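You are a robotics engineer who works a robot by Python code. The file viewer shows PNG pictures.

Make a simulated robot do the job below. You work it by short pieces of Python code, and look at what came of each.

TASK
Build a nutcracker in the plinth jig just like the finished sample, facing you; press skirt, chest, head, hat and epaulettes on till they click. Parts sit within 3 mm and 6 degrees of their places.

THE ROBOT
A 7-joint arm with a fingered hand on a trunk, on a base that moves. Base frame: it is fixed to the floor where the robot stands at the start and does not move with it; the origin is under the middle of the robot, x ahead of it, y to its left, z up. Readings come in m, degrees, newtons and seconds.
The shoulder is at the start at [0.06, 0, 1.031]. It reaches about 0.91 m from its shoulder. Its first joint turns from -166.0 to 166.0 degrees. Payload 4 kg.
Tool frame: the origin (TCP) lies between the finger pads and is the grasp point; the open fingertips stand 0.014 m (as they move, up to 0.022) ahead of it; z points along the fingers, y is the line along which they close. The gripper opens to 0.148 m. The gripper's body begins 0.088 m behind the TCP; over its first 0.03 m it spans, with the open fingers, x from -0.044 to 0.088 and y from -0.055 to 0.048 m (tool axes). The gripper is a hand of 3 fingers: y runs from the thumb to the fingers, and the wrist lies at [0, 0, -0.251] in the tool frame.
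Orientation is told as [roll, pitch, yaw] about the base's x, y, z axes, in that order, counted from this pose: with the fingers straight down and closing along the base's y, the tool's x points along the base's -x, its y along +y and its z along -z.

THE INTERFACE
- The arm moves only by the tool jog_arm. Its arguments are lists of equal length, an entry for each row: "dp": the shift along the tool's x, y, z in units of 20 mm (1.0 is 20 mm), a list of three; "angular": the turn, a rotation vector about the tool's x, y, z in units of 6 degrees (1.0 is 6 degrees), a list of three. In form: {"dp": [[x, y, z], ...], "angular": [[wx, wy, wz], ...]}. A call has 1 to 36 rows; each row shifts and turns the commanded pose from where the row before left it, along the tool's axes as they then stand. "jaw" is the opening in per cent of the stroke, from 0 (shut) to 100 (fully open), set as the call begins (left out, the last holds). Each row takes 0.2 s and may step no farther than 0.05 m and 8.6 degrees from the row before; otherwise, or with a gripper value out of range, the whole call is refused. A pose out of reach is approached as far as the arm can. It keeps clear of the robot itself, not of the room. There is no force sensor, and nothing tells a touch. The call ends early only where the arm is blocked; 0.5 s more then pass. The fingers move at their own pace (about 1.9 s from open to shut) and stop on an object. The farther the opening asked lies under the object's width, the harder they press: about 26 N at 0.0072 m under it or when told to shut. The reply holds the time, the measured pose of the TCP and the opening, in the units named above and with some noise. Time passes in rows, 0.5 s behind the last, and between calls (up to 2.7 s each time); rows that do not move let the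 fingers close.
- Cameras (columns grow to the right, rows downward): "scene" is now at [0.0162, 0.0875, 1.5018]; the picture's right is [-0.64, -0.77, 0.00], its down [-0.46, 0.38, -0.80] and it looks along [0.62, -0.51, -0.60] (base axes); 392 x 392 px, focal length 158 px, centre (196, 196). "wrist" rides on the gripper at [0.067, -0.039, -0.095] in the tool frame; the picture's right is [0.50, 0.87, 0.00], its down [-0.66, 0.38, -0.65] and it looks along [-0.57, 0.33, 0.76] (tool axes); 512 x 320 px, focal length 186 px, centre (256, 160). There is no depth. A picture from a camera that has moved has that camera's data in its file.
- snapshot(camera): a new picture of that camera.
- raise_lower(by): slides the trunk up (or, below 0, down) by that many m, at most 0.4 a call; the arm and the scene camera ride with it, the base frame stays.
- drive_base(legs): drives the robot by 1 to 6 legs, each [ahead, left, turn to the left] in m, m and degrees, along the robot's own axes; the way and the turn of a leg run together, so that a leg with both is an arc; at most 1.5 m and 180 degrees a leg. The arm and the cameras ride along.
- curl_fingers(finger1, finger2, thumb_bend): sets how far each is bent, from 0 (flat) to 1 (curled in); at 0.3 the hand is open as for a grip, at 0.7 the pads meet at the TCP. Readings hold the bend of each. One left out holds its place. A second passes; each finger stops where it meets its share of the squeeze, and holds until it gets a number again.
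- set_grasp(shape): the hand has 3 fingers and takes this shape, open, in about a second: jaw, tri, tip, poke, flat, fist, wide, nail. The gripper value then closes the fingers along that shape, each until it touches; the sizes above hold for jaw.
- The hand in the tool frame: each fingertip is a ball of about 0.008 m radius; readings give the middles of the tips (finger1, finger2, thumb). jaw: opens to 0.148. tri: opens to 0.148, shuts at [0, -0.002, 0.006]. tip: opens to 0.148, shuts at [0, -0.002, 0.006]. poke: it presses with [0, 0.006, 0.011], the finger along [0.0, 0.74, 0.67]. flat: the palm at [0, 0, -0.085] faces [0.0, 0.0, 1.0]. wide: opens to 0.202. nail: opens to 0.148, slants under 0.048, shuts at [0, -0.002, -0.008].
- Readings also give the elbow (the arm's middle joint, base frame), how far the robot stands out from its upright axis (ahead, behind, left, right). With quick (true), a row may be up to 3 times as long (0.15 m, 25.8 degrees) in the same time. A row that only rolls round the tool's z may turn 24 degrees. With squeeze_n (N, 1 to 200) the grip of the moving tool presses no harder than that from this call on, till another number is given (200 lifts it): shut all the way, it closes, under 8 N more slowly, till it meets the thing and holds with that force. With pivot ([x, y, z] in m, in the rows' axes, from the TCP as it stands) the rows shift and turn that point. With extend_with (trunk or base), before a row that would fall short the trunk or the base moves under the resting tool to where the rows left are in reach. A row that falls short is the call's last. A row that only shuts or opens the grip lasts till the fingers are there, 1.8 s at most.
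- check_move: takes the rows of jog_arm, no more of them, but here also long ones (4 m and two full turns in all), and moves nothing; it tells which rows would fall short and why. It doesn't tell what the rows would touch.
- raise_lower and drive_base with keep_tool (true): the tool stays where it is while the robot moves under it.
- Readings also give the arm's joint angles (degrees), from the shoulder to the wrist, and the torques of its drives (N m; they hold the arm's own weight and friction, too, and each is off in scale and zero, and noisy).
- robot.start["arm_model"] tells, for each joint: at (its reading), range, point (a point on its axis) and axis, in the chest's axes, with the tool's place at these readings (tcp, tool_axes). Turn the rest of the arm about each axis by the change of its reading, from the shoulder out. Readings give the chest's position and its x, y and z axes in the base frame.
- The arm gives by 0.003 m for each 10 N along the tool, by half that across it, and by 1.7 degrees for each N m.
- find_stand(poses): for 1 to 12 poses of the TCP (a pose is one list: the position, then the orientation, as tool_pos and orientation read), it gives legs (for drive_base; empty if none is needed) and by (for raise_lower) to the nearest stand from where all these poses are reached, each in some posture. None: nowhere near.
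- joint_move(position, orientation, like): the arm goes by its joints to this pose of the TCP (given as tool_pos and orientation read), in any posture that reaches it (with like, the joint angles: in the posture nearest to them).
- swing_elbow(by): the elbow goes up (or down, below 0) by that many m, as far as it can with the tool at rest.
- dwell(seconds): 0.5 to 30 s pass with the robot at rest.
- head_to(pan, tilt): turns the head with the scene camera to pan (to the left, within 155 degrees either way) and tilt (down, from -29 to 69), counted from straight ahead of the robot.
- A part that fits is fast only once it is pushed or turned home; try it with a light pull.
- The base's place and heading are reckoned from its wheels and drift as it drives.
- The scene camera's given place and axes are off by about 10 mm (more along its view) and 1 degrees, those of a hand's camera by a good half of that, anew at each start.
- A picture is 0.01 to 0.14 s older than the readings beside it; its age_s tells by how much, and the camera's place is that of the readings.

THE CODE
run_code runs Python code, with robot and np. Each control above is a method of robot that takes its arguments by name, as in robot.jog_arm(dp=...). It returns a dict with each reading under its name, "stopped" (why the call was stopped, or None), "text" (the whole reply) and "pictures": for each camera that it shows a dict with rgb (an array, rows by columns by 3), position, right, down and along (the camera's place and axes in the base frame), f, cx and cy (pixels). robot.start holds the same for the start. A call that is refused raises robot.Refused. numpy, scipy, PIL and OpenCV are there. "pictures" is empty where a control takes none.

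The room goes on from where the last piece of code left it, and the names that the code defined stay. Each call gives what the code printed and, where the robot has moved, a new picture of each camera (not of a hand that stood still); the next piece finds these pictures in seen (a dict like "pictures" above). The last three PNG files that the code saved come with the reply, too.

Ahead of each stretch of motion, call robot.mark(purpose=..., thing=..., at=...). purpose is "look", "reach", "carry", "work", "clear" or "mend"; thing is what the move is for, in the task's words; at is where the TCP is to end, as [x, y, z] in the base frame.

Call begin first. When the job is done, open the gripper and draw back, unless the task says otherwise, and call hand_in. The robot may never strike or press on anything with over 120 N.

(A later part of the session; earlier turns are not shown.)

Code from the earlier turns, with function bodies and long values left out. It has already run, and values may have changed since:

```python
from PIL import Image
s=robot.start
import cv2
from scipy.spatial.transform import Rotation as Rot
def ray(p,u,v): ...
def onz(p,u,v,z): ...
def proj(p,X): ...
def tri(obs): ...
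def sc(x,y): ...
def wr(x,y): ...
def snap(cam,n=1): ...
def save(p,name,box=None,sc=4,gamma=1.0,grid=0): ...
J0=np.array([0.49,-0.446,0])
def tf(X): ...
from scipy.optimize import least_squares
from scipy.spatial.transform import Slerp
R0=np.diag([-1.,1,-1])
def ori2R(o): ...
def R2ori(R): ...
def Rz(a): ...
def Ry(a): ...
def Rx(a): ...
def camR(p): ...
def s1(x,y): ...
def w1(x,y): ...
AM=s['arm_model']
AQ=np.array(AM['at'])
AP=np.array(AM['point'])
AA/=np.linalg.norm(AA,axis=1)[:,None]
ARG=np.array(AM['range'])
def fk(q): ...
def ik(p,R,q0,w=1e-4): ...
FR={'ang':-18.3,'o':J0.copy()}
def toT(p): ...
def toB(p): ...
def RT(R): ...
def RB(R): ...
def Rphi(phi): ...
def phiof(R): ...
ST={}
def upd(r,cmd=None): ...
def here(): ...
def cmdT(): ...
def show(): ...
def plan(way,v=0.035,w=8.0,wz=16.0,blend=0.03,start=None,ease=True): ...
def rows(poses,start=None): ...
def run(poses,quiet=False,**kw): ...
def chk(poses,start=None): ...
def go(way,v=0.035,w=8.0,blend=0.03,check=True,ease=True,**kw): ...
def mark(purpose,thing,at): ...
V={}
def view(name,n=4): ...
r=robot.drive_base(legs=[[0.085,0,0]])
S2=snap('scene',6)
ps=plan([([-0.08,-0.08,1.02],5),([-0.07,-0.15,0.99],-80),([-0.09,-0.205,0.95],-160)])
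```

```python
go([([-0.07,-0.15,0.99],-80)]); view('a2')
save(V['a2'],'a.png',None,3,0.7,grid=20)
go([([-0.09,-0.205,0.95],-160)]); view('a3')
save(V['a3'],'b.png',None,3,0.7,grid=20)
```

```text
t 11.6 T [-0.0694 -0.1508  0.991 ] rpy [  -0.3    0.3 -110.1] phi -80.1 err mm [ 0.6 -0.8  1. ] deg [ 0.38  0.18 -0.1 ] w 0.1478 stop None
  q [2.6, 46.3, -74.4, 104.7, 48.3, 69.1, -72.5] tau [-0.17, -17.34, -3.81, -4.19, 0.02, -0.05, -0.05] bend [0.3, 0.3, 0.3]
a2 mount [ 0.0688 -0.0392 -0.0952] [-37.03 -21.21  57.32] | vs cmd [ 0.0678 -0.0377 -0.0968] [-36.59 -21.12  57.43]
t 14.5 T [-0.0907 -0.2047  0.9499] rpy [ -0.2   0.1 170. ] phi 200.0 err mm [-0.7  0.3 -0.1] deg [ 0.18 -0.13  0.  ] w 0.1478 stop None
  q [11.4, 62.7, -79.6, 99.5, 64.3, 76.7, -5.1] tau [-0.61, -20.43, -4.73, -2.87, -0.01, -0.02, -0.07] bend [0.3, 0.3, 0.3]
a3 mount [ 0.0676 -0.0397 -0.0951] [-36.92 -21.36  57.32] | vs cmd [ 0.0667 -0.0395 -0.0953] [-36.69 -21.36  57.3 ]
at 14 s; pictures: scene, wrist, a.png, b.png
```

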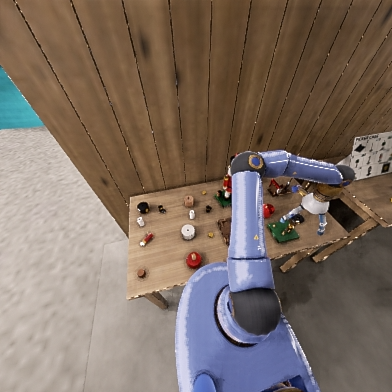

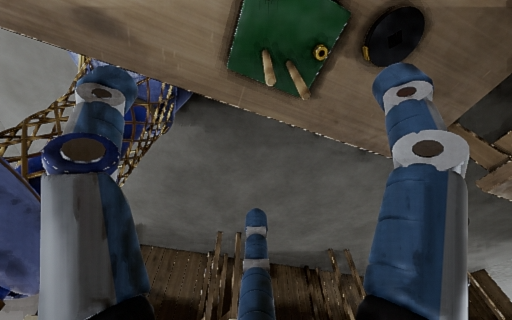

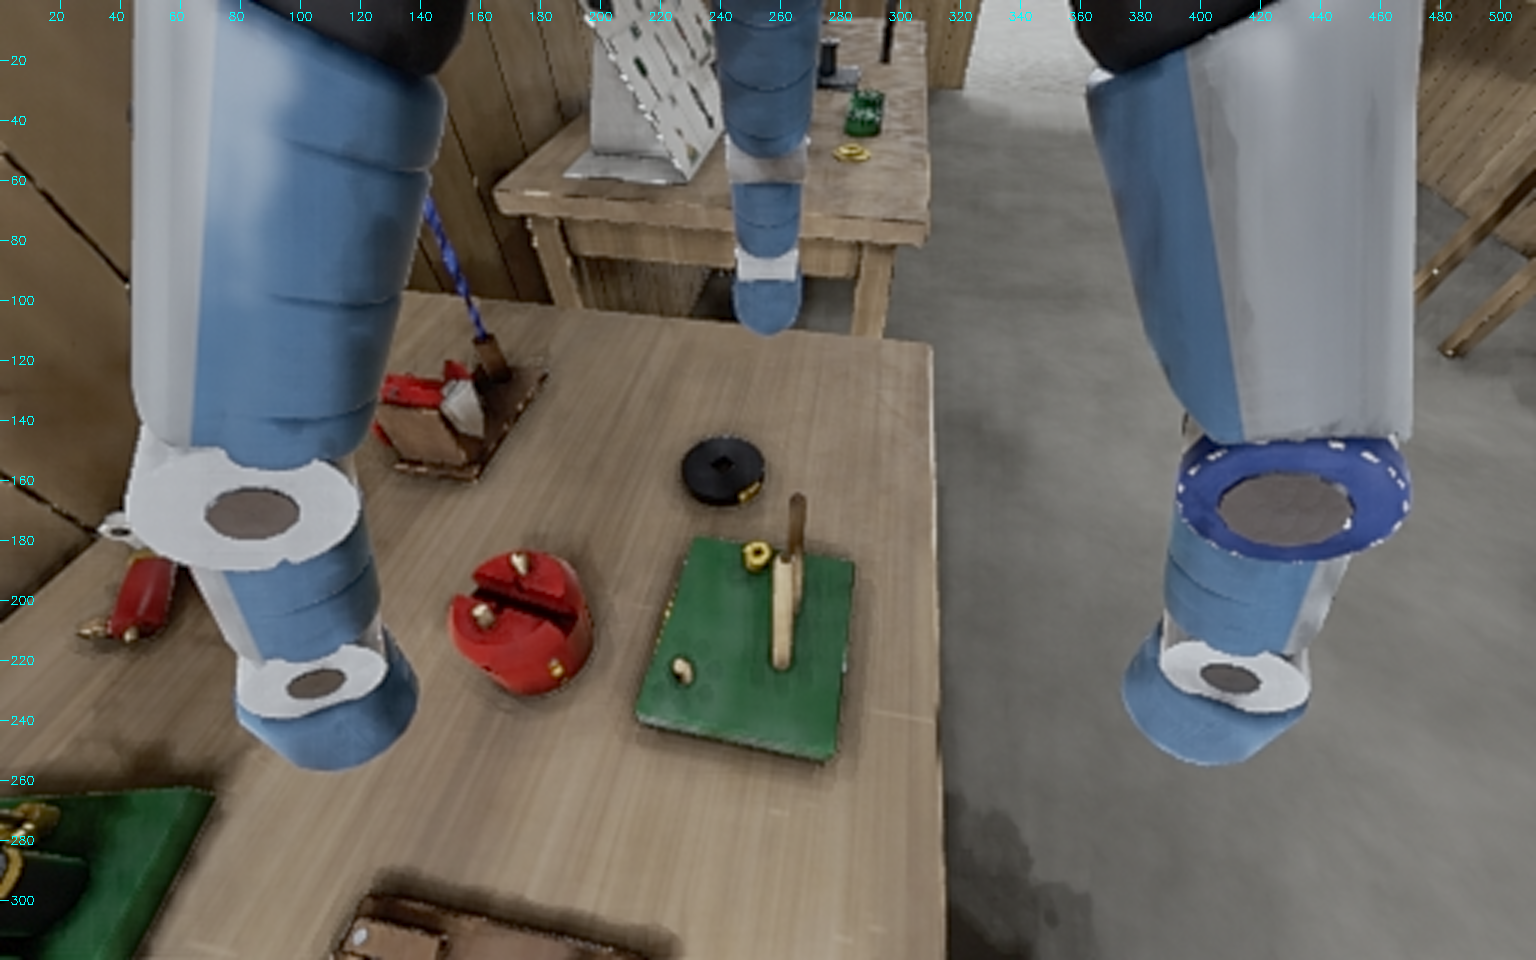

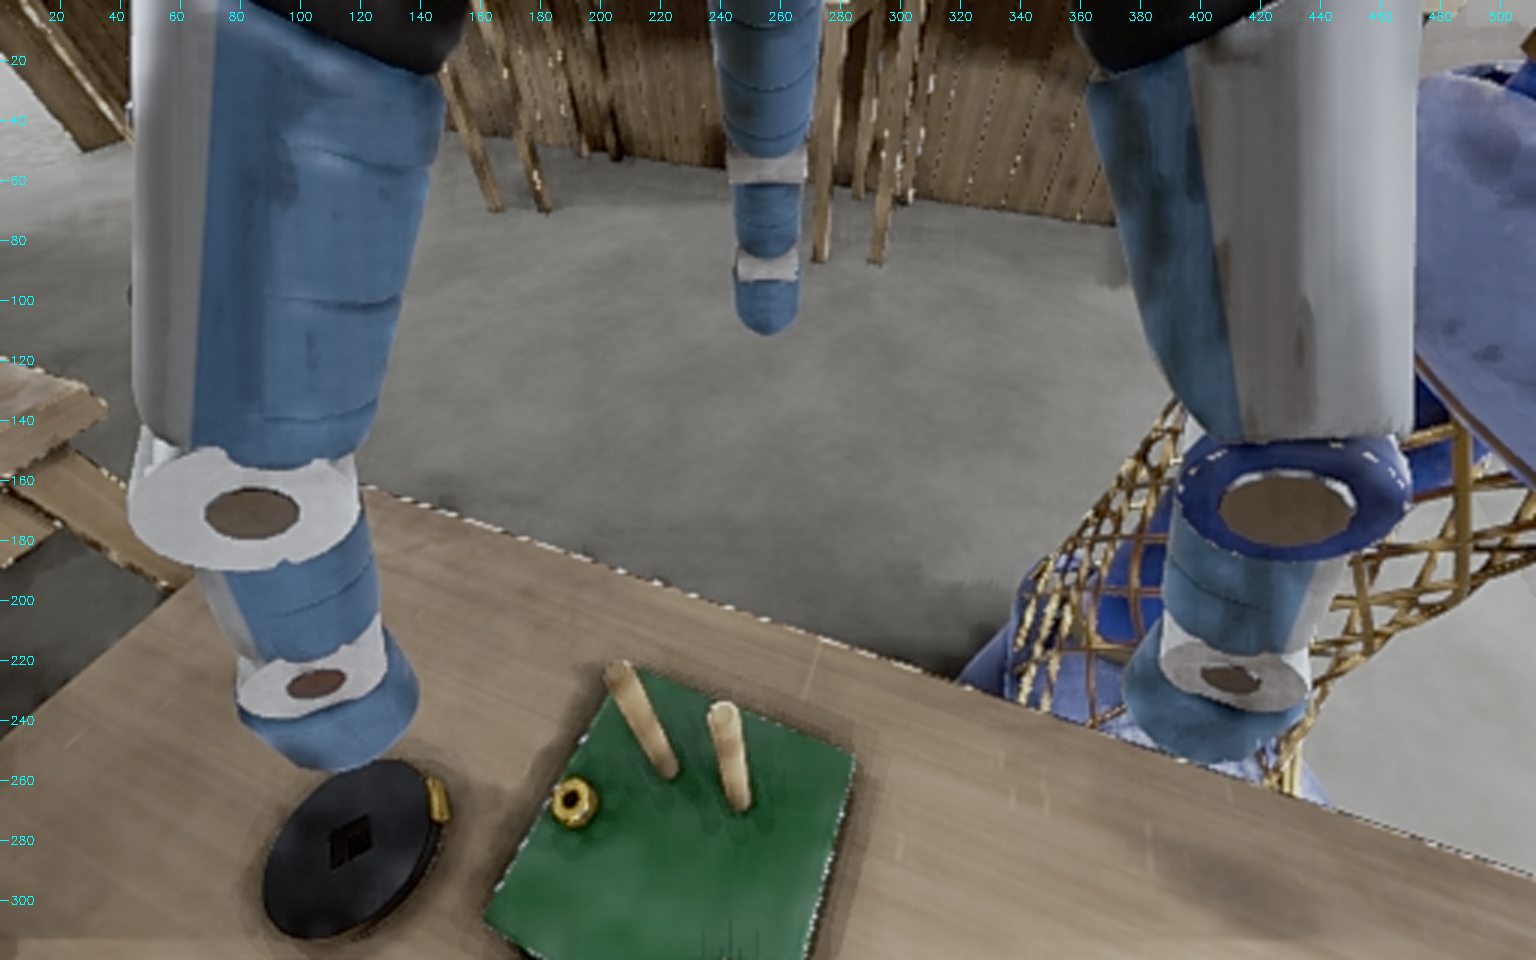

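```python
NOM_t=np.array([0.0670,-0.0388,-0.0951]); NOM_R=Rot.from_rotvec(np.radians([-36.96,-21.29,57.34])).as_matrix()
print(NOM_R)
FLIP=np.diag([-1.,-1,1]); F=186.3
CAL={'x':np.zeros(6)}
def toolpose(v):
    # mean of the reading and the pose implied by the camera data, table frame
    fr=v['FR']; Q=Rz(-fr['ang'])
    R2=camR(v['raw']); U,_,Vt=np.linalg.svd(R2); R2=U@Vt@NOM_R.T
    R=Rot.from_matrix([v['RB'],R2]).mean().as_matrix()
    p=(v['pB']+v['raw']['position']-R@NOM_t)/2
    return Q@(p-fr['o']),Q@R
def mkcam(p,R,x=None,rgb=None):
    x=CAL['x'] if x is None else x
    Rc=R@NOM_R@Rot.from_rotvec(x[3:6]).as_matrix()@FLIP
    return {'position':p+R@(NOM_t+x[:3]),'right':Rc[:,0],'down':Rc[:,1],'along':Rc[:,2],'f':F,'cx':256.,'cy':160.,'rgb':rgb}
def vpose(n,d=None):
    v=V[n]; p,R=toolpose(v)
    d=v.get('d',np.zeros(6)) if d is None else d
    return p+d[:3],Rot.from_rotvec(d[3:]).as_matrix()@R
def cam(n,x=None,d=None):
    p,R=vpose(n,d); return mkcam(p,R,x,V[n]['rgb'])
def tcam(n): return mkcam(np.zeros(3),np.eye(3),None,V[n]['rgb'])   # camera in the tool frame
def tiles(items,name,sc=8,gamma=0.7,half=16,cols=6):
    ims=[]
    for n,u,v in items:
        x0=int(round(u))-half;y0=int(round(v))-half
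        a=cv2.copyMakeBorder(V[n]['rgb'],64,64,64,64,cv2.BORDER_CONSTANT)[y0+64:y0+64+2*half,x0+64:x0+64+2*half]
        a=cv2.resize(a,None,fx=sc,fy=sc,interpolation=cv2.INTER_CUBIC); a=np.ascontiguousarray((255*(np.clip(a,0,255)/255)**gamma).astype(np.uint8))
        cv2.drawMarker(a,(int((u-x0)*sc),int((v-y0)*sc)),(0,255,255),cv2.MARKER_CROSS,9,1); cv2.putText(a,'%s %.1f %.1f'%(n,u,v),(2,12),0,0.45,(255,255,255),1); ims.append(a)
    while len(ims)%cols: ims.append(np.zeros_like(ims[0]))
    Image.fromarray(np.vstack([np.hstack(ims[i:i+cols]) for i in range(0,len(ims),cols)])).save(name)
OBS={'fL':{'a0':(968,621),'a1':(918,652),'a2':(637,715)},
'nL':{'a0':(928,712),'a1':(926,852),'a2':(834,757),'a3':(855,757)},
'nR':{'a0':(1062,783),'a1':(1172,878),'a2':(854,562)},
'fR':{'a2':(693,538),'a3':(485,915),'a1':(1112,670)},
'sock':{'a0':(1070,712),'a1':(1119,738),'a2':(757,551),'a3':(571,799)},
'dL':{'a0':(1027,655),'a1':(1090,718),'a2':(785,560),'a3':(723,712)},
'dR':{'a0':(1072,678),'a2':(798,498),'a3':(620,668)},
'belt':{'a2':(723,463),'a3':(351,841)},
'dotR':{'a1':(738,695)},'dotFR':{'a2':(360,937)},
'cpL':{'a1':(955,505),'a2':(481,612)},'cpR':{'a1':(1005,515),'a2':(519,560)}}
OBS={k:{n:(a/3,b/3) for n,(a,b) in o.items()} for k,o in OBS.items() if len(o)>1}
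def BA(OBS,sig=0.4,fixcal=False):
    names=sorted({n for o in OBS.values() for n in o}); keys=list(OBS)
    X0=np.array([tri([(cam(n),*uv) for n,uv in OBS[k].items()])[0] for k in keys])
    def f(z):
        x=z[:6];D=z[6:6+6*len(names)].reshape(-1,6);X=z[6+6*len(names):].reshape(-1,3)
        C={n:cam(n,x,D[i]) for i,n in enumerate(names)}
        r=[(proj(C[n],X[i])-uv)/sig for i,k in enumerate(keys) for n,uv in OBS[k].items()]
        pr=(x-CAL['x'])/1e-6 if fixcal else x/np.r_[[0.004]*3,[0.007]*3]
        return np.r_[np.concatenate(r),pr,(D/np.r_[[0.0004]*3,[0.0012]*3]).ravel()]
    o=least_squares(f,np.r_[CAL['x'],np.zeros(6*len(names)),X0.ravel()],x_scale=0.001,loss='soft_l1')
    z=o.x; cov=np.linalg.inv(o.jac.T@o.jac); sd=np.sqrt(np.diag(cov))
    print('cal mm',z[:3]*1e3,'deg',np.degrees(z[3:6]),'sd',sd[:3]*1e3,np.degrees(sd[3:6]))
    D=z[6:6+6*len(names)].reshape(-1,6);X=z[6+6*len(names):].reshape(-1,3)
    for i,k in enumerate(keys): print(k,X[i],{n:np.round(proj(cam(n,z[:6],D[names.index(n)]),X[i])-uv,1).tolist() for n,uv in OBS[k].items()})
    return z[:6],dict(zip(names,D)),dict(zip(keys,X))
x,D,X=BA(OBS)
tiles([(n,*uv) for k,o in OBS.items() for n,uv in o.items()],'a.png')
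```

```text
[[ 0.5003 -0.6556 -0.5655]
 [ 0.8658  0.3784  0.3273]
 [-0.0006 -0.6534  0.757 ]]
cal mm [-0.578  -1.0796 -0.005 ] deg [-0.231   0.1833  0.344 ] sd [1.4475 0.8868 3.9997] [0.2143 0.227  0.2993]
fL [ 0.0115 -0.1679  0.7543] {'a0': [-0.4, 0.0], 'a1': [-0.2, 0.2], 'a2': [-0.1, -0.6]}
nL [-0.1025 -0.1636  0.7551] {'a0': [-0.4, 0.6], 'a1': [0.7, -0.0], 'a2': [-0.3, -0.1], 'a3': [0.4, 0.0]}
nR [-0.1047 -0.2843  0.7654] {'a0': [-0.0, 0.2], 'a1': [-0.1, -0.2], 'a2': [0.2, -0.1]}
fR [ 0.0075 -0.291   0.7587] {'a2': [1.1, -0.5], 'a3': [-0.0, 0.1], 'a1': [-0.4, 0.0]}
sock [-0.0393 -0.277   0.7706] {'a0': [0.1, -0.6], 'a1': [0.4, 0.2], 'a2': [-0.0, 0.6], 'a3': [-0.0, 0.1]}
dL [-0.0668 -0.2096  0.8734] {'a0': [0.2, -0.4], 'a1': [-0.2, 0.2], 'a2': [-0.0, -0.0], 'a3': [-0.1, -0.0]}
dR [-0.0682 -0.2454  0.8735] {'a0': [0.6, -0.3], 'a2': [0.3, 0.3], 'a3': [-0.0, 0.0]}
belt [ 0.0063 -0.365   0.7557] {'a2': [-0.5, 0.3], 'a3': [-0.1, -0.2]}
cpL [ 0.0997 -0.1917  0.8053] {'a1': [-0.3, 0.2], 'a2': [-0.0, -0.3]}
cpR [ 0.0926 -0.2252  0.8073] {'a1': [0.1, -0.1], 'a2': [0.0, 0.1]}
at 14 s; pictures: a.png
```

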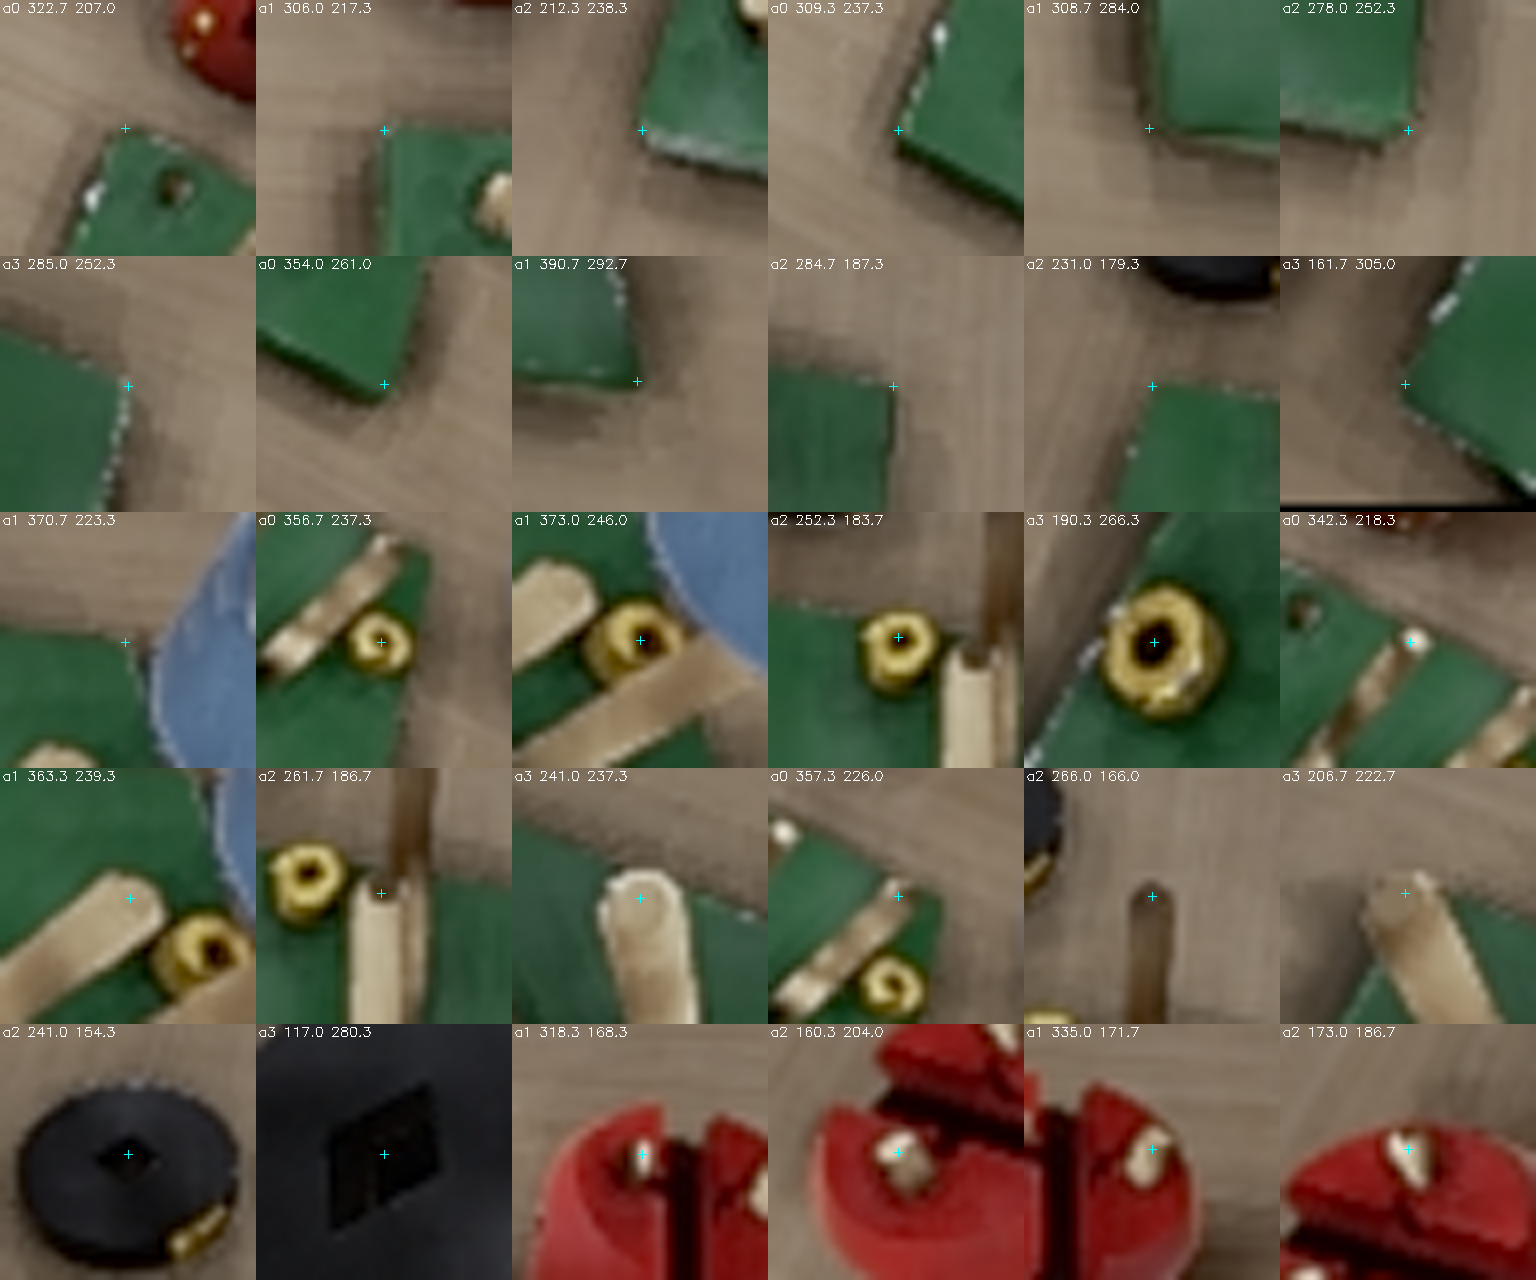

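```python
CAL['x']=x.copy()
ZT=0.744
def ortho(c,z,box,res=0.001,img=None):
    # box=(X0,X1,Y0,Y1); picture: up=+X, left=+Y
    X0,X1,Y0,Y1=box
    xs=X1-(np.arange(int(round((X1-X0)/res)))+.5)*res; ys=Y1-(np.arange(int(round((Y1-Y0)/res)))+.5)*res
    G=np.stack(np.meshgrid(xs,ys,indexing='ij'),-1); G=np.concatenate([G,np.full(G.shape[:2]+(1,),z)],-1)
    uv=proj(c,G).astype(np.float32)-0.5
    dz=(G-c['position'])@c['along']; uv[dz<0.01]=-100
    img=c['rgb'] if img is None else img
    return cv2.remap(np.asarray(img,np.float32),uv[...,0],uv[...,1],cv2.INTER_CUBIC,borderValue=0)
def osave(cs,z,box,res,name,gamma=0.7,step=0.02,cols=None,draw=None):
    ims=[]
    for c in cs:
        a=ortho(c,z,box,res); a=np.ascontiguousarray((255*(np.clip(a,0,255)/255)**gamma).astype(np.uint8))
        for X in np.arange(np.ceil(box[0]/step)*step,box[1],step):
            v=int((box[1]-X)/res); cv2.line(a,(0,v),(8,v),(0,255,255),1); cv2.putText(a,'%d'%round(X*1e3),(10,v+4),0,0.4,(0,255,255),1)
        for Y in np.arange(np.ceil(box[2]/step)*step,box[3],step):
            u=int((box[3]-Y)/res); cv2.line(a,(u,0),(u,8),(0,255,255),1); cv2.putText(a,'%d'%round(Y*1e3),(u-12,20),0,0.4,(0,255,255),1)
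        for pl in (draw or []):
            pl=np.asarray(pl); q=np.stack([(box[3]-pl[:,1])/res-.5,(box[1]-pl[:,0])/res-.5],1)
            cv2.polylines(a,[np.round(q*16).astype(np.int32)],False,(0,255,255),1,cv2.LINE_AA,4)
        ims.append(a)
    cols=cols or len(ims)
    while len(ims)%cols: ims.append(np.zeros_like(ims[0]))
    Image.fromarray(np.vstack([np.hstack(ims[i:i+cols]) for i in range(0,len(ims),cols)])).save(name)
def woodmask(rgb):
    a=cv2.GaussianBlur(rgb,(0,0),0.7); r_,g,b=a[...,0]+1,a[...,1]+1,a[...,2]+1
    m=(r_/g>1.08)&(r_/g<1.33)&(g/b>1.1)&(g/b<1.5)&(g>35)
    return cv2.erode(m.astype(np.uint8),np.ones((9,9),np.uint8),borderValue=0)
def bandpass(n,z,box,res,c=None):
    c=c or cam(n); L=np.log(V[n]['rgb'].sum(2)+10)
    m=(ortho(c,z,box,res,woodmask(V[n]['rgb']).astype(np.float32))>0.99).astype(np.float32)
    a=ortho(c,z,box,res,L)
    def nb(sg): return cv2.GaussianBlur(a*m,(0,0),sg/res)/(cv2.GaussianBlur(m,(0,0),sg/res)+1e-6)
    return (nb(0.0012)-nb(0.005))*m,m
box=(-0.2,0.3,-0.5,0.3)
ims=[]
for n in ['a0','a1','a2','a3']:
    a,m=bandpass(n,ZT,box,0.001); ims.append(np.clip(128+a*2500,0,255)*m)
Image.fromarray(np.vstack([np.hstack(ims[:2]),np.hstack(ims[2:])]).astype(np.uint8)).save('a.png')
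osave([cam(n) for n in ['a0','a1','a2','a3']],ZT,box,0.001,'b.png',step=0.05,cols=2)
```

```text
at 14 s; pictures: a.png, b.png
```

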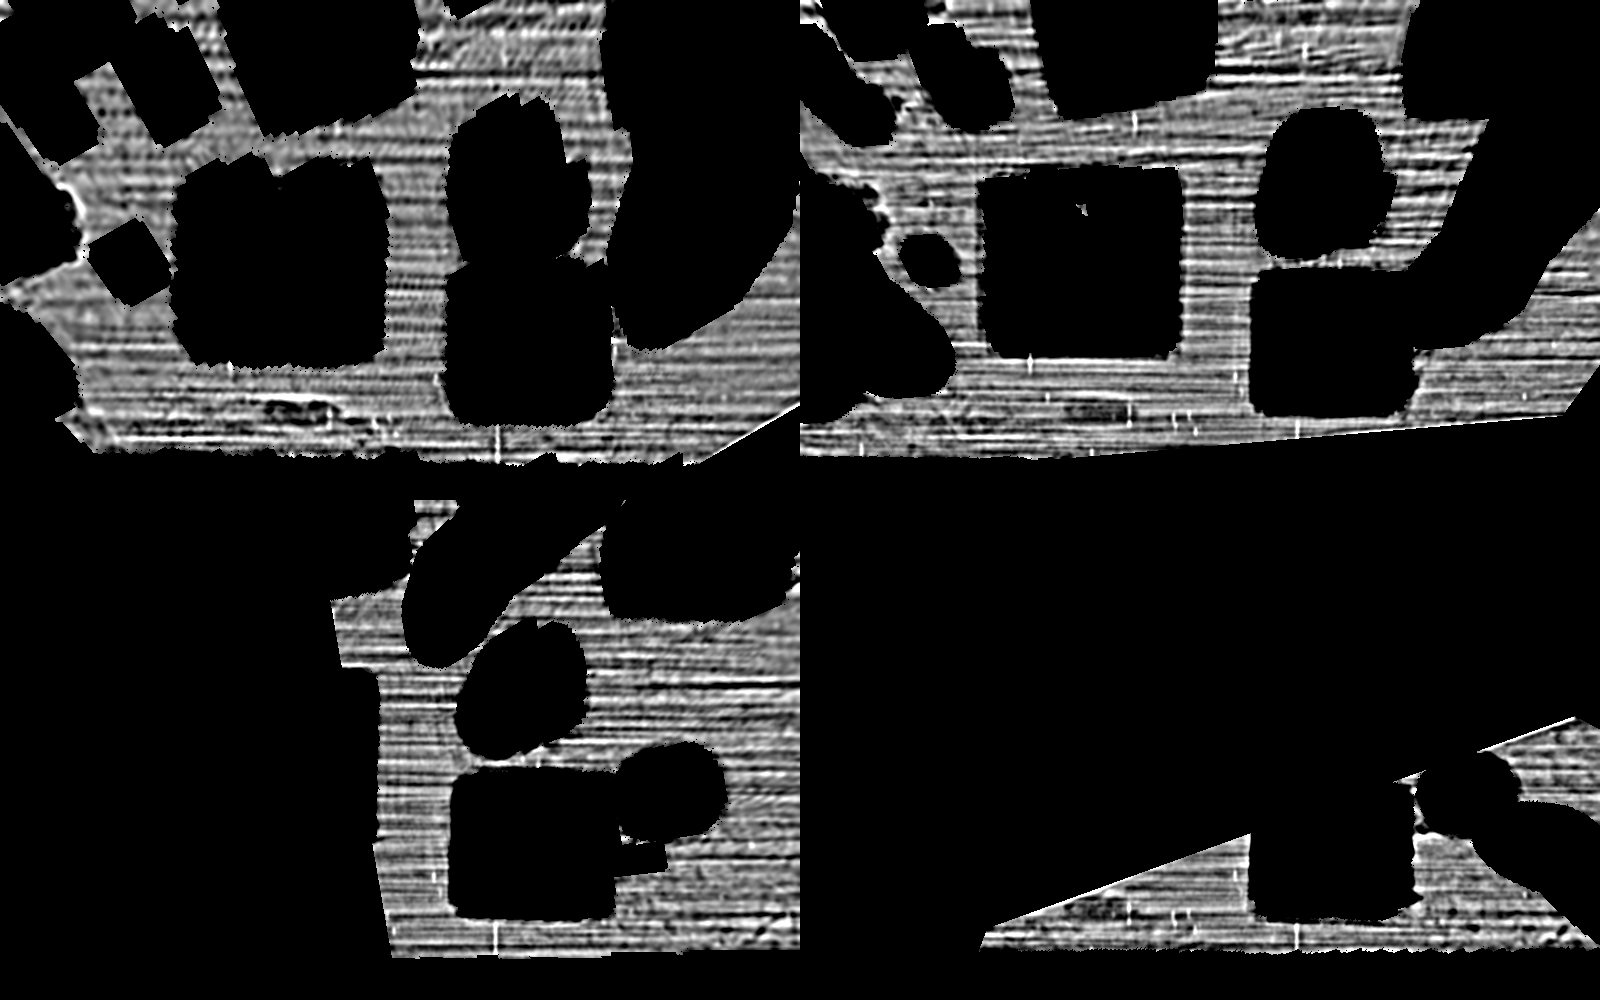

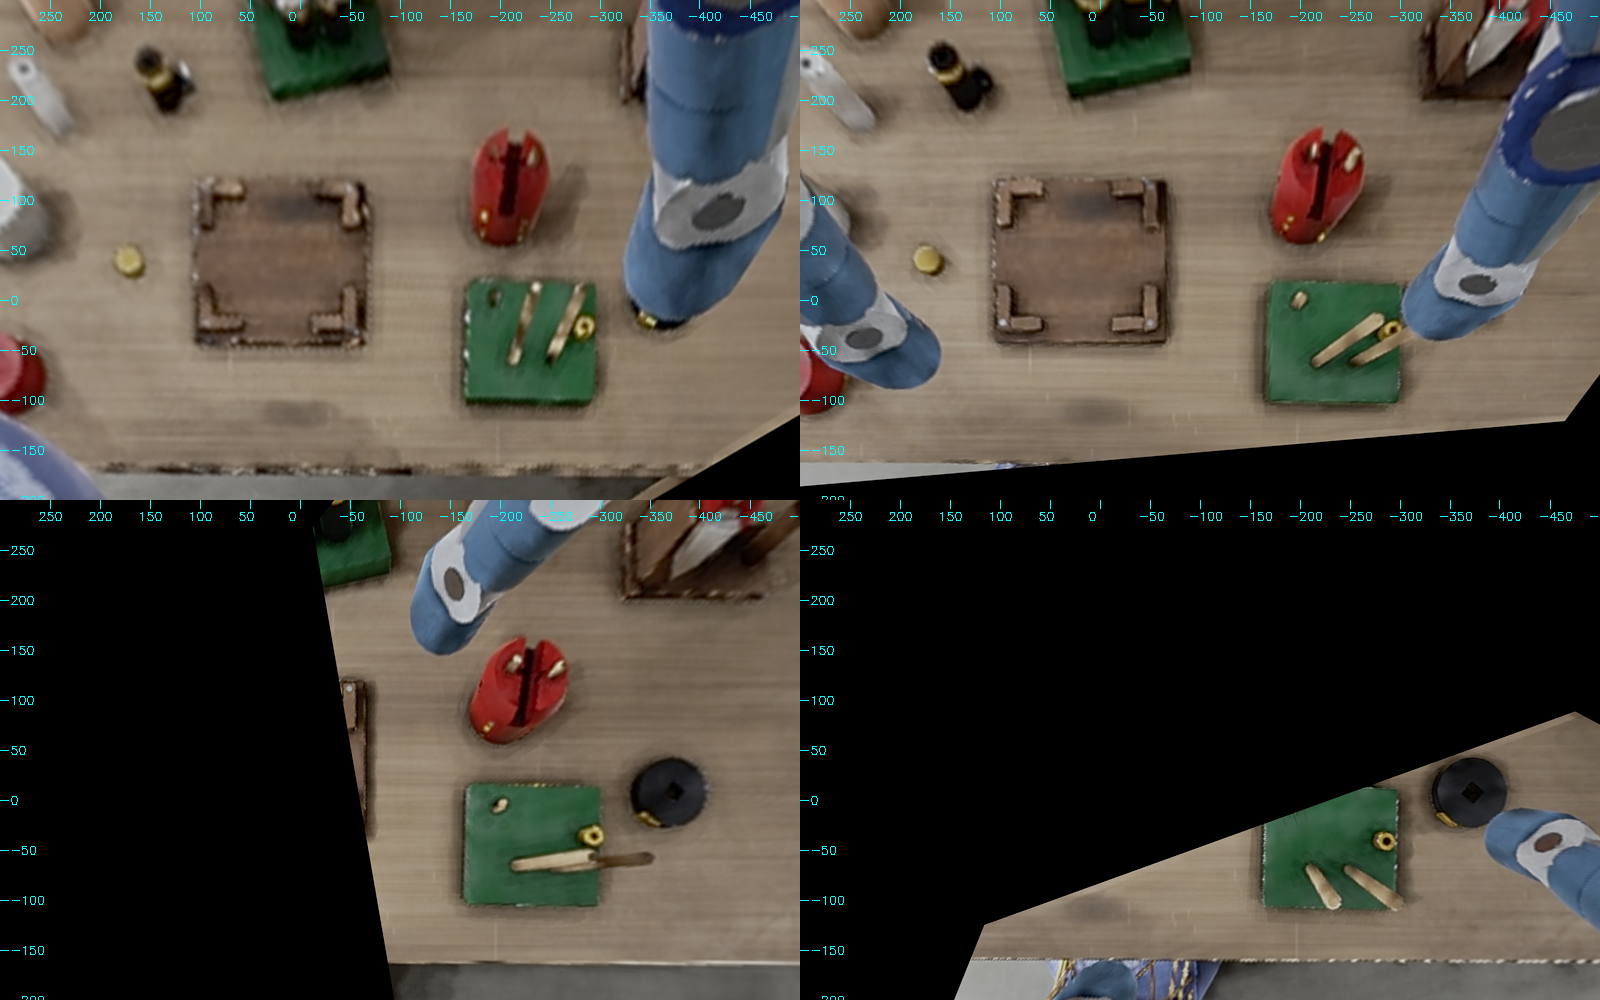

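```python
TBOX=(-0.155,0.43,-0.56,0.58)
BP={}
def getbp(n,force=False):
    if force or n not in BP:
        c=cam(n); a,m=bandpass(n,ZT,TBOX,0.001,c)
        m=cv2.erode(m,np.ones((5,5),np.uint8))
        # drop coarse regions
        xs=TBOX[1]-(np.arange(a.shape[0])+.5)*.001; ys=TBOX[3]-(np.arange(a.shape[1])+.5)*.001
        dist=np.sqrt((xs[:,None]-c['position'][0])**2+(ys[None]-c['position'][1])**2+(c['position'][2]-ZT)**2)
        m=m*(dist<0.62)
        BP[n]=(np.clip(a,-0.06,0.06)*m,m,c,ZT)
    return BP[n]
def match(n1,n2,h=20,S=4,step=24,thr=0.55):
    a,ma,c1,z1=getbp(n1); b,mb,c2,z2=getbp(n2); out=[]
    mb2=cv2.erode(mb,np.ones((2*S+1,2*S+1),np.uint8)); mm=ma*mb2
    if mm.sum()<1500: return out
    for i in range(h+S,a.shape[0]-h-S,step):
        for j in range(h+S,a.shape[1]-h-S,step):
            m=mm[i-h:i+h,j-h:j+h]
            if m.mean()<0.45: continue
            t=(a[i-h:i+h,j-h:j+h]*m).astype(np.float32); w=b[i-h-S:i+h+S,j-h-S:j+h+S].astype(np.float32)
            num=cv2.matchTemplate(w,t,cv2.TM_CCORR); den=np.sqrt(np.maximum(cv2.matchTemplate(w*w,m.astype(np.float32),cv2.TM_CCORR),1e-12)*(t*t).sum())+1e-9
            C=num/den; k=np.unravel_index(C.argmax(),C.shape)
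            if C[k]<thr or k[0] in(0,2*S): continue
            edge=k[1] in(0,2*S)
            if edge: k=(k[0],S)
            q=C[k[0]-1:k[0]+2,k[1]-1:k[1]+2]
            g=np.array([q[2,1]-q[0,1],q[1,2]-q[1,0]])/2; H=-np.array([[q[2,1]+q[0,1]-2*q[1,1],(q[2,2]+q[0,0]-q[0,2]-q[2,0])/4],[0,q[1,2]+q[1,0]-2*q[1,1]]]); H[1,0]=H[0,1]
            ev,U=np.linalg.eigh(H)
            if ev[1]<=0.02: continue
            ok=ev>0.018
            if edge: ok[0]=False
            d=U@np.where(ok,(U.T@g)/np.maximum(ev,1e-6),0)
            if np.abs(d).max()>1.2: continue
            sh=np.array(k)-S+d
            ii,jj=np.nonzero(m); ci,cj=i-h+ii.mean()+.5,j-h+jj.mean()+.5
            P1=np.array([TBOX[1]-ci*.001,TBOX[3]-cj*.001,z1]); P2=np.array([P1[0]-sh[0]*.001,P1[1]-sh[1]*.001,z2])
            wgt=np.where(ok,np.sqrt(np.maximum(ev,0)*m.mean()/(1.02-C[k]))/0.00025,0)
            out.append((proj(c1,P1),proj(c2,P2),(U*wgt).T))
    return out
def onzv(c,uv,z):
    d=c['along']+np.outer((uv[:,0]-c['cx'])/c['f'],c['right'])+np.outer((uv[:,1]-c['cy'])/c['f'],c['down'])
    return c['position']+d*((z-c['position'][2])/d[:,2])[:,None]
MT={}
def pairs(names,force=False):
    for i,a in enumerate(names):
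        for b in names[i+1:]:
            if force or (a,b) not in MT:
                m=match(a,b); MT[(a,b)]=tuple(np.array(k) for k in zip(*m)) if len(m)>=3 else None
SP=np.r_[[0.0004]*3,[0.0012]*3]
def DBA(names,OBS={},sig=0.6,verbose=True):
    global ZT
    keys=[k for k in OBS if sum(n in names for n in OBS[k])>1]
    X0=np.array([tri([(cam(n),*uv) for n,uv in OBS[k].items() if n in names])[0] for k in keys]).reshape(-1,3)
    TP={n:toolpose(V[n]) for n in names}; N=len(names)
    prs=[(a,b) for (a,b),m in MT.items() if m is not None and a in names and b in names]
    def f(z,rep=False):
        x=z[:6];zt=z[6];D=z[7:7+6*N].reshape(-1,6);X=z[7+6*N:].reshape(-1,3)
        C={n:mkcam(TP[n][0]+D[i,:3],Rot.from_rotvec(D[i,3:]).as_matrix()@TP[n][1],x) for i,n in enumerate(names)}
        r=[np.zeros(0)]
        for a,b in prs:
            u1,u2,W=MT[(a,b)]; e=(onzv(C[a],u1,zt)-onzv(C[b],u2,zt))[:,:2]; rr=np.einsum('nij,nj->ni',W,e)
            if rep: print(a,b,len(u1),'rms',np.round(np.sqrt((rr**2).mean(0)),2),'med mm',np.round(np.median(e,0)*1e3,2),end=' | ')
            rr=rr.ravel(); r.append(rr/np.sqrt(1+np.abs(rr)/2)*min(1,np.sqrt(25/len(u1))))
        r+=[(proj(C[n],X[i])-uv)/sig for i,k in enumerate(keys) for n,uv in OBS[k].items() if n in names]
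        return np.r_[np.concatenate(r),x/np.r_[[0.004]*3,[0.007]*3],(D/SP).ravel()]
    o=least_squares(f,np.r_[CAL['x'],ZT,np.concatenate([V[n].get('d',np.zeros(6)) for n in names]),X0.ravel()],x_scale=0.001,max_nfev=15)
    z=o.x; sd=np.sqrt(np.diag(np.linalg.inv(o.jac.T@o.jac)))
    if verbose: f(z,True); print()
    print('cal mm',z[:3]*1e3,'deg',np.degrees(z[3:6]),'zt',round(z[6],4),'sd',sd[:3]*1e3,np.degrees(sd[3:6]))
    CAL['x']=z[:6].copy(); ZT=z[6]
    for i,n in enumerate(names):
        V[n]['d']=z[7+6*i:13+6*i].copy()
        if verbose: print(n,np.round(V[n]['d'][:3]*1e3,2),np.round(np.degrees(V[n]['d'][3:]),2))
    return dict(zip(keys,z[7+6*N:].reshape(-1,3)))
nm=['a0','a1','a2','a3']
for it in range(3):
    for n in nm: getbp(n,True)
    pairs(nm,True); X=DBA(nm,OBS,verbose=it==2)
print(X)
```

```text
cal mm [-0.7887 -0.0378 -0.0366] deg [-0.3435  0.0511  0.287 ] zt 0.7442 sd [0.6014 0.5219 3.9989] [0.0666 0.1594 0.2014]
cal mm [-0.6413 -0.0467 -0.0395] deg [-0.3496  0.0505  0.3014] zt 0.7438 sd [0.578  0.5205 3.999 ] [0.0667 0.1588 0.2008]
a0 a1 16 rms [0.27 0.62] med mm [-0.07 -0.  ] | a0 a2 7 rms [0.12 0.4 ] med mm [ 0.02 -0.15] | a0 a3 17 rms [0.28 0.58] med mm [ 0.04 -0.06] | a1 a2 95 rms [0.18 0.62] med mm [ 0. -0.] | a1 a3 37 rms [0.36 0.67] med mm [ 0.01 -0.01] | a2 a3 36 rms [0.41 0.55] med mm [0.04 0.01] | 
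cal mm [-0.6579 -0.0556 -0.0366] deg [-0.3499  0.0503  0.3023] zt 0.7438 sd [0.5805 0.5205 3.999 ] [0.0668 0.1588 0.2011]
a0 [0.23 0.03 0.14] [ 0.01 -0.06  0.01]
a1 [-0.4  0.1 -0. ] [-0.01  0.05 -0.04]
a2 [ 0.11 -0.27  0.02] [ 0.02 -0.02 -0.02]
a3 [ 0.06  0.14 -0.16] [-0.02  0.01  0.03]
{'fL': array([ 0.0101, -0.1672,  0.7603]), 'nL': array([-0.1021, -0.1635,  0.7592]), 'nR': array([-0.1042, -0.283 ,  0.7691]), 'fR': array([ 0.006 , -0.2886,  0.7649]), 'sock': array([-0.0399, -0.2755,  0.7754]), 'dL': array([-0.0667, -0.2094,  0.8757]), 'dR': array([-0.068 , -0.2445,  0.8765]), 'belt': array([ 0.0045, -0.3609,  0.7624]), 'cpL': array([ 0.0956, -0.19  ,  0.8123]), 'cpR': array([ 0.0892, -0.2231,  0.8135])}
at 14 s; pictures: none, as the robot has not moved
```

```python
def overlay(c,curves,box,sc=8,gamma=0.7,name=None,col=(0,255,255),grid=0):
    x0,y0,x1,y1=[int(b) for b in box]
    a=cv2.copyMakeBorder(np.asarray(c['rgb'],np.float32),200,200,200,200,cv2.BORDER_CONSTANT)[y0+200:y1+200,x0+200:x1+200]
    a=cv2.resize(a,None,fx=sc,fy=sc,interpolation=cv2.INTER_CUBIC); a=np.ascontiguousarray((255*(np.clip(a,0,255)/255)**gamma).astype(np.uint8))
    for cu in curves:
        q=(proj(c,np.atleast_2d(cu))-[x0,y0])*sc-.5
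        if len(q)==1: cv2.drawMarker(a,(int(q[0,0]+.5),int(q[0,1]+.5)),col,cv2.MARKER_CROSS,9,1)
        else:
            for p_ in q: cv2.circle(a,(int(p_[0]*16),int(p_[1]*16)),14,col,-1,cv2.LINE_AA,4)
    if grid:
        for x in range((x0//grid+1)*grid,x1,grid):
            X=int((x-x0)*sc); cv2.line(a,(X,0),(X,8),(255,255,0),1); cv2.putText(a,str(x),(X-12,20),0,0.4,(255,255,0),1)
        for y in range((y0//grid+1)*grid,y1,grid):
            Y=int((y-y0)*sc); cv2.line(a,(0,Y),(8,Y),(255,255,0),1); cv2.putText(a,str(y),(10,Y+4),0,0.4,(255,255,0),1)
    if name: Image.fromarray(a).save(name)
    return a
def multi(cs,fn,ctr,rad,name,size=500,gamma=0.7,cols=3,grid=0):
    ims=[]
    for c in cs:
        c=cam(c) if isinstance(c,str) else c
        u=proj(c,ctr); h=int(np.ceil(rad*c['f']/((np.asarray(ctr)-c['position'])@c['along'])))
        u=np.round(u).astype(int)
        ims.append(cv2.resize(overlay(c,fn(c) if fn else [],(u[0]-h,u[1]-h,u[0]+h,u[1]+h),size/(2*h),gamma,grid=grid),(size,size)))
    cols=min(cols,len(ims))
    while len(ims)%cols: ims.append(np.zeros_like(ims[0]))
    Image.fromarray(np.vstack([np.hstack(ims[i:i+cols]) for i in range(0,len(ims),cols)])).save(name)
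def seg(a,b,n=20,m=0.0):
    t=np.linspace(m,1-m,n)[:,None]; return np.asarray(a)*(1-t)+np.asarray(b)*t
def circ(c,r,n=36,a0=0,a1=360,R=None):
    t=np.radians(np.linspace(a0,a1,n)); q=np.stack([r*np.cos(t),r*np.sin(t),0*t],1)
    return np.asarray(c)+(q if R is None else q@R.T)
def rect(cx,cy,z,lx,ly,yaw,n=20,m=0.08):
    P=np.array([[1,1,0],[-1,1,0],[-1,-1,0],[1,-1,0]])*[lx/2,ly/2,0]@Rz(yaw).T+[cx,cy,z]
    return [seg(P[i],P[(i+1)%4],n,m) for i in range(4)]
def sil(c,p0,p1,r0,r1=None,n=12):
    # the two outline lines of a cylinder/cone from p0 to p1
    r1=r0 if r1 is None else r1
    p0=np.asarray(p0,float);p1=np.asarray(p1,float); ax=(p1-p0)/np.linalg.norm(p1-p0)
    d=c['position']-p0; d=d-ax*(d@ax); D=np.linalg.norm(d); d/=D; e=np.cross(ax,d)
    ca=min((r0+r1)/2/D,0.99); sa=np.sqrt(1-ca*ca)
    return [seg(p0+r0*(ca*d+k*sa*e),p1+r1*(ca*d+k*sa*e),n) for k in(1,-1)]
def sample(img,uv):
    uv=(uv-0.5).astype(np.float32); return cv2.remap(img,uv[...,0],uv[...,1],cv2.INTER_CUBIC,borderMode=cv2.BORDER_REPLICATE)
def fingermask(rgb):
    a=cv2.GaussianBlur(rgb,(0,0),0.6); return cv2.dilate(((a[...,2]>a[...,0]*1.25+4)&(a[...,2]>a[...,1]*1.05)).astype(np.uint8),np.ones((3,3),np.uint8))
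def edgefit(cs,fn,x0,scale,feat=None,rng=(3,2,1.5),prior=None,verbose=True,nofing=True,sign=0):
    cs=[cam(c) if isinstance(c,str) else c for c in cs]; x=np.array(x0,float); scale=np.array(scale,float)
    ims=[np.asarray(np.sqrt(np.maximum(c['rgb'],0)+4) if feat is None else feat(c['rgb']),np.float32) for c in cs]
    fm=[fingermask(c['rgb']) for c in cs]
    for R_ in rng:
        T=[]
        for ci,c in enumerate(cs):
            for k,cu in enumerate(fn(x,c)):
                uv=proj(c,cu); t=np.gradient(uv,axis=0); t/=np.linalg.norm(t,axis=1)[:,None]+1e-9; nrm=np.stack([-t[:,1],t[:,0]],1)
                ss=np.arange(-R_,R_+.01,0.1)
                P=uv[:,None]+ss[None,:,None]*nrm[:,None]
                g=0
                for dt in(-0.7,0,0.7): g=g+sample(ims[ci],P+0.5*nrm[:,None]+dt*t[:,None])-sample(ims[ci],P-0.5*nrm[:,None]+dt*t[:,None])
                g=np.linalg.norm(g,axis=2) if g.ndim==3 else np.abs(g)
                j=(g*np.exp(-0.5*(ss/(1.5*R_))**2)).argmax(1); gm=g[np.arange(len(j)),j]
                ok=(j>0)&(j<len(ss)-1)&(uv[:,0]>2)&(uv[:,0]<510)&(uv[:,1]>2)&(uv[:,1]<318)
                if nofing: ok&=fm[ci][np.clip(uv[:,1].astype(int),0,319),np.clip(uv[:,0].astype(int),0,511)]==0
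                ds=np.median(np.linalg.norm(np.gradient(uv,axis=0),axis=1))
                T.append((ci,k,uv+ss[j][:,None]*nrm,nrm,ok*gm,min(1,np.sqrt(ds/2))))
        med=np.median(np.concatenate([t[4][t[4]>0] for t in T]))
        def f(z):
            xx=np.array(x0)+z*scale; cu=[fn(xx,c) for c in cs]
            r=[((proj(cs[ci],cu[ci][k])-q)*nrm).sum(1)*np.minimum(w/med,1)*wd/0.35 for ci,k,q,nrm,w,wd in T]
            r=np.concatenate(r); return np.r_[r/np.sqrt(np.sqrt(1+r*r))/1.0,z]
        o=least_squares(f,(x-x0)/scale); x=np.array(x0)+o.x*scale
    if verbose: print('fit',np.round(x,5),'sd',np.round(np.sqrt(np.diag(np.linalg.inv(o.jac.T@o.jac)))*scale,5),'rms',round(float(np.sqrt((o.fun**2).mean())),2))
    return x
green=lambda a:(a[...,1]-a[...,0])/(a.sum(2)+30)*100
def plm(x,c):
    # outline of the plinth box: top edges far from the camera, bottom edges near it
    top=rect(x[0],x[1],x[2],x[3],x[4],x[5]); bot=rect(x[0],x[1],ZT,x[3],x[4],x[5]); out=[]
    for i,nr in enumerate([[0,1,0],[-1,0,0],[0,-1,0],[1,0,0]]):
        out.append(top[i] if (c['position']-top[i][0])@nr<0 else bot[i])
    return out
xp=edgefit(nm,plm,[-0.047,-0.227,0.762,0.112,0.125,-1.5],[.005,.005,.005,.005,.005,3],green)
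def dwm(x,c): return sil(c,[x[0],x[1],0.775],[x[0],x[1],0.868],x[4])+sil(c,[x[2],x[3],0.775],[x[2],x[3],0.868],x[4])
xd=edgefit(['a0','a1','a3'],dwm,[-0.0667,-0.2094,-0.068,-0.2445,0.005],[.003]*5,green)
multi(nm,lambda c:plm(xp,c)+dwm(xd,c)+[[xd[0],xd[1],0.876],[xd[2],xd[3],0.876]],[-0.05,-0.227,0.79],0.09,'a.png',size=600,cols=2)
osave([cam('a1'),cam('a0')],ZT+0.015,(-0.06,0.14,-0.085,0.115),0.00025,'b.png',step=0.02)
```

```text
fit [-0.0468 -0.2266  0.7639  0.1112  0.1228 -1.0641] sd [0.0001 0.0001 0.0005 0.0003 0.0003 0.1153] rms 0.86
fit [-0.0666 -0.2094 -0.0675 -0.2454  0.0057] sd [0.0001 0.0001 0.0001 0.0001 0.0001] rms 0.54
at 14 s; pictures: a.png, b.png
```

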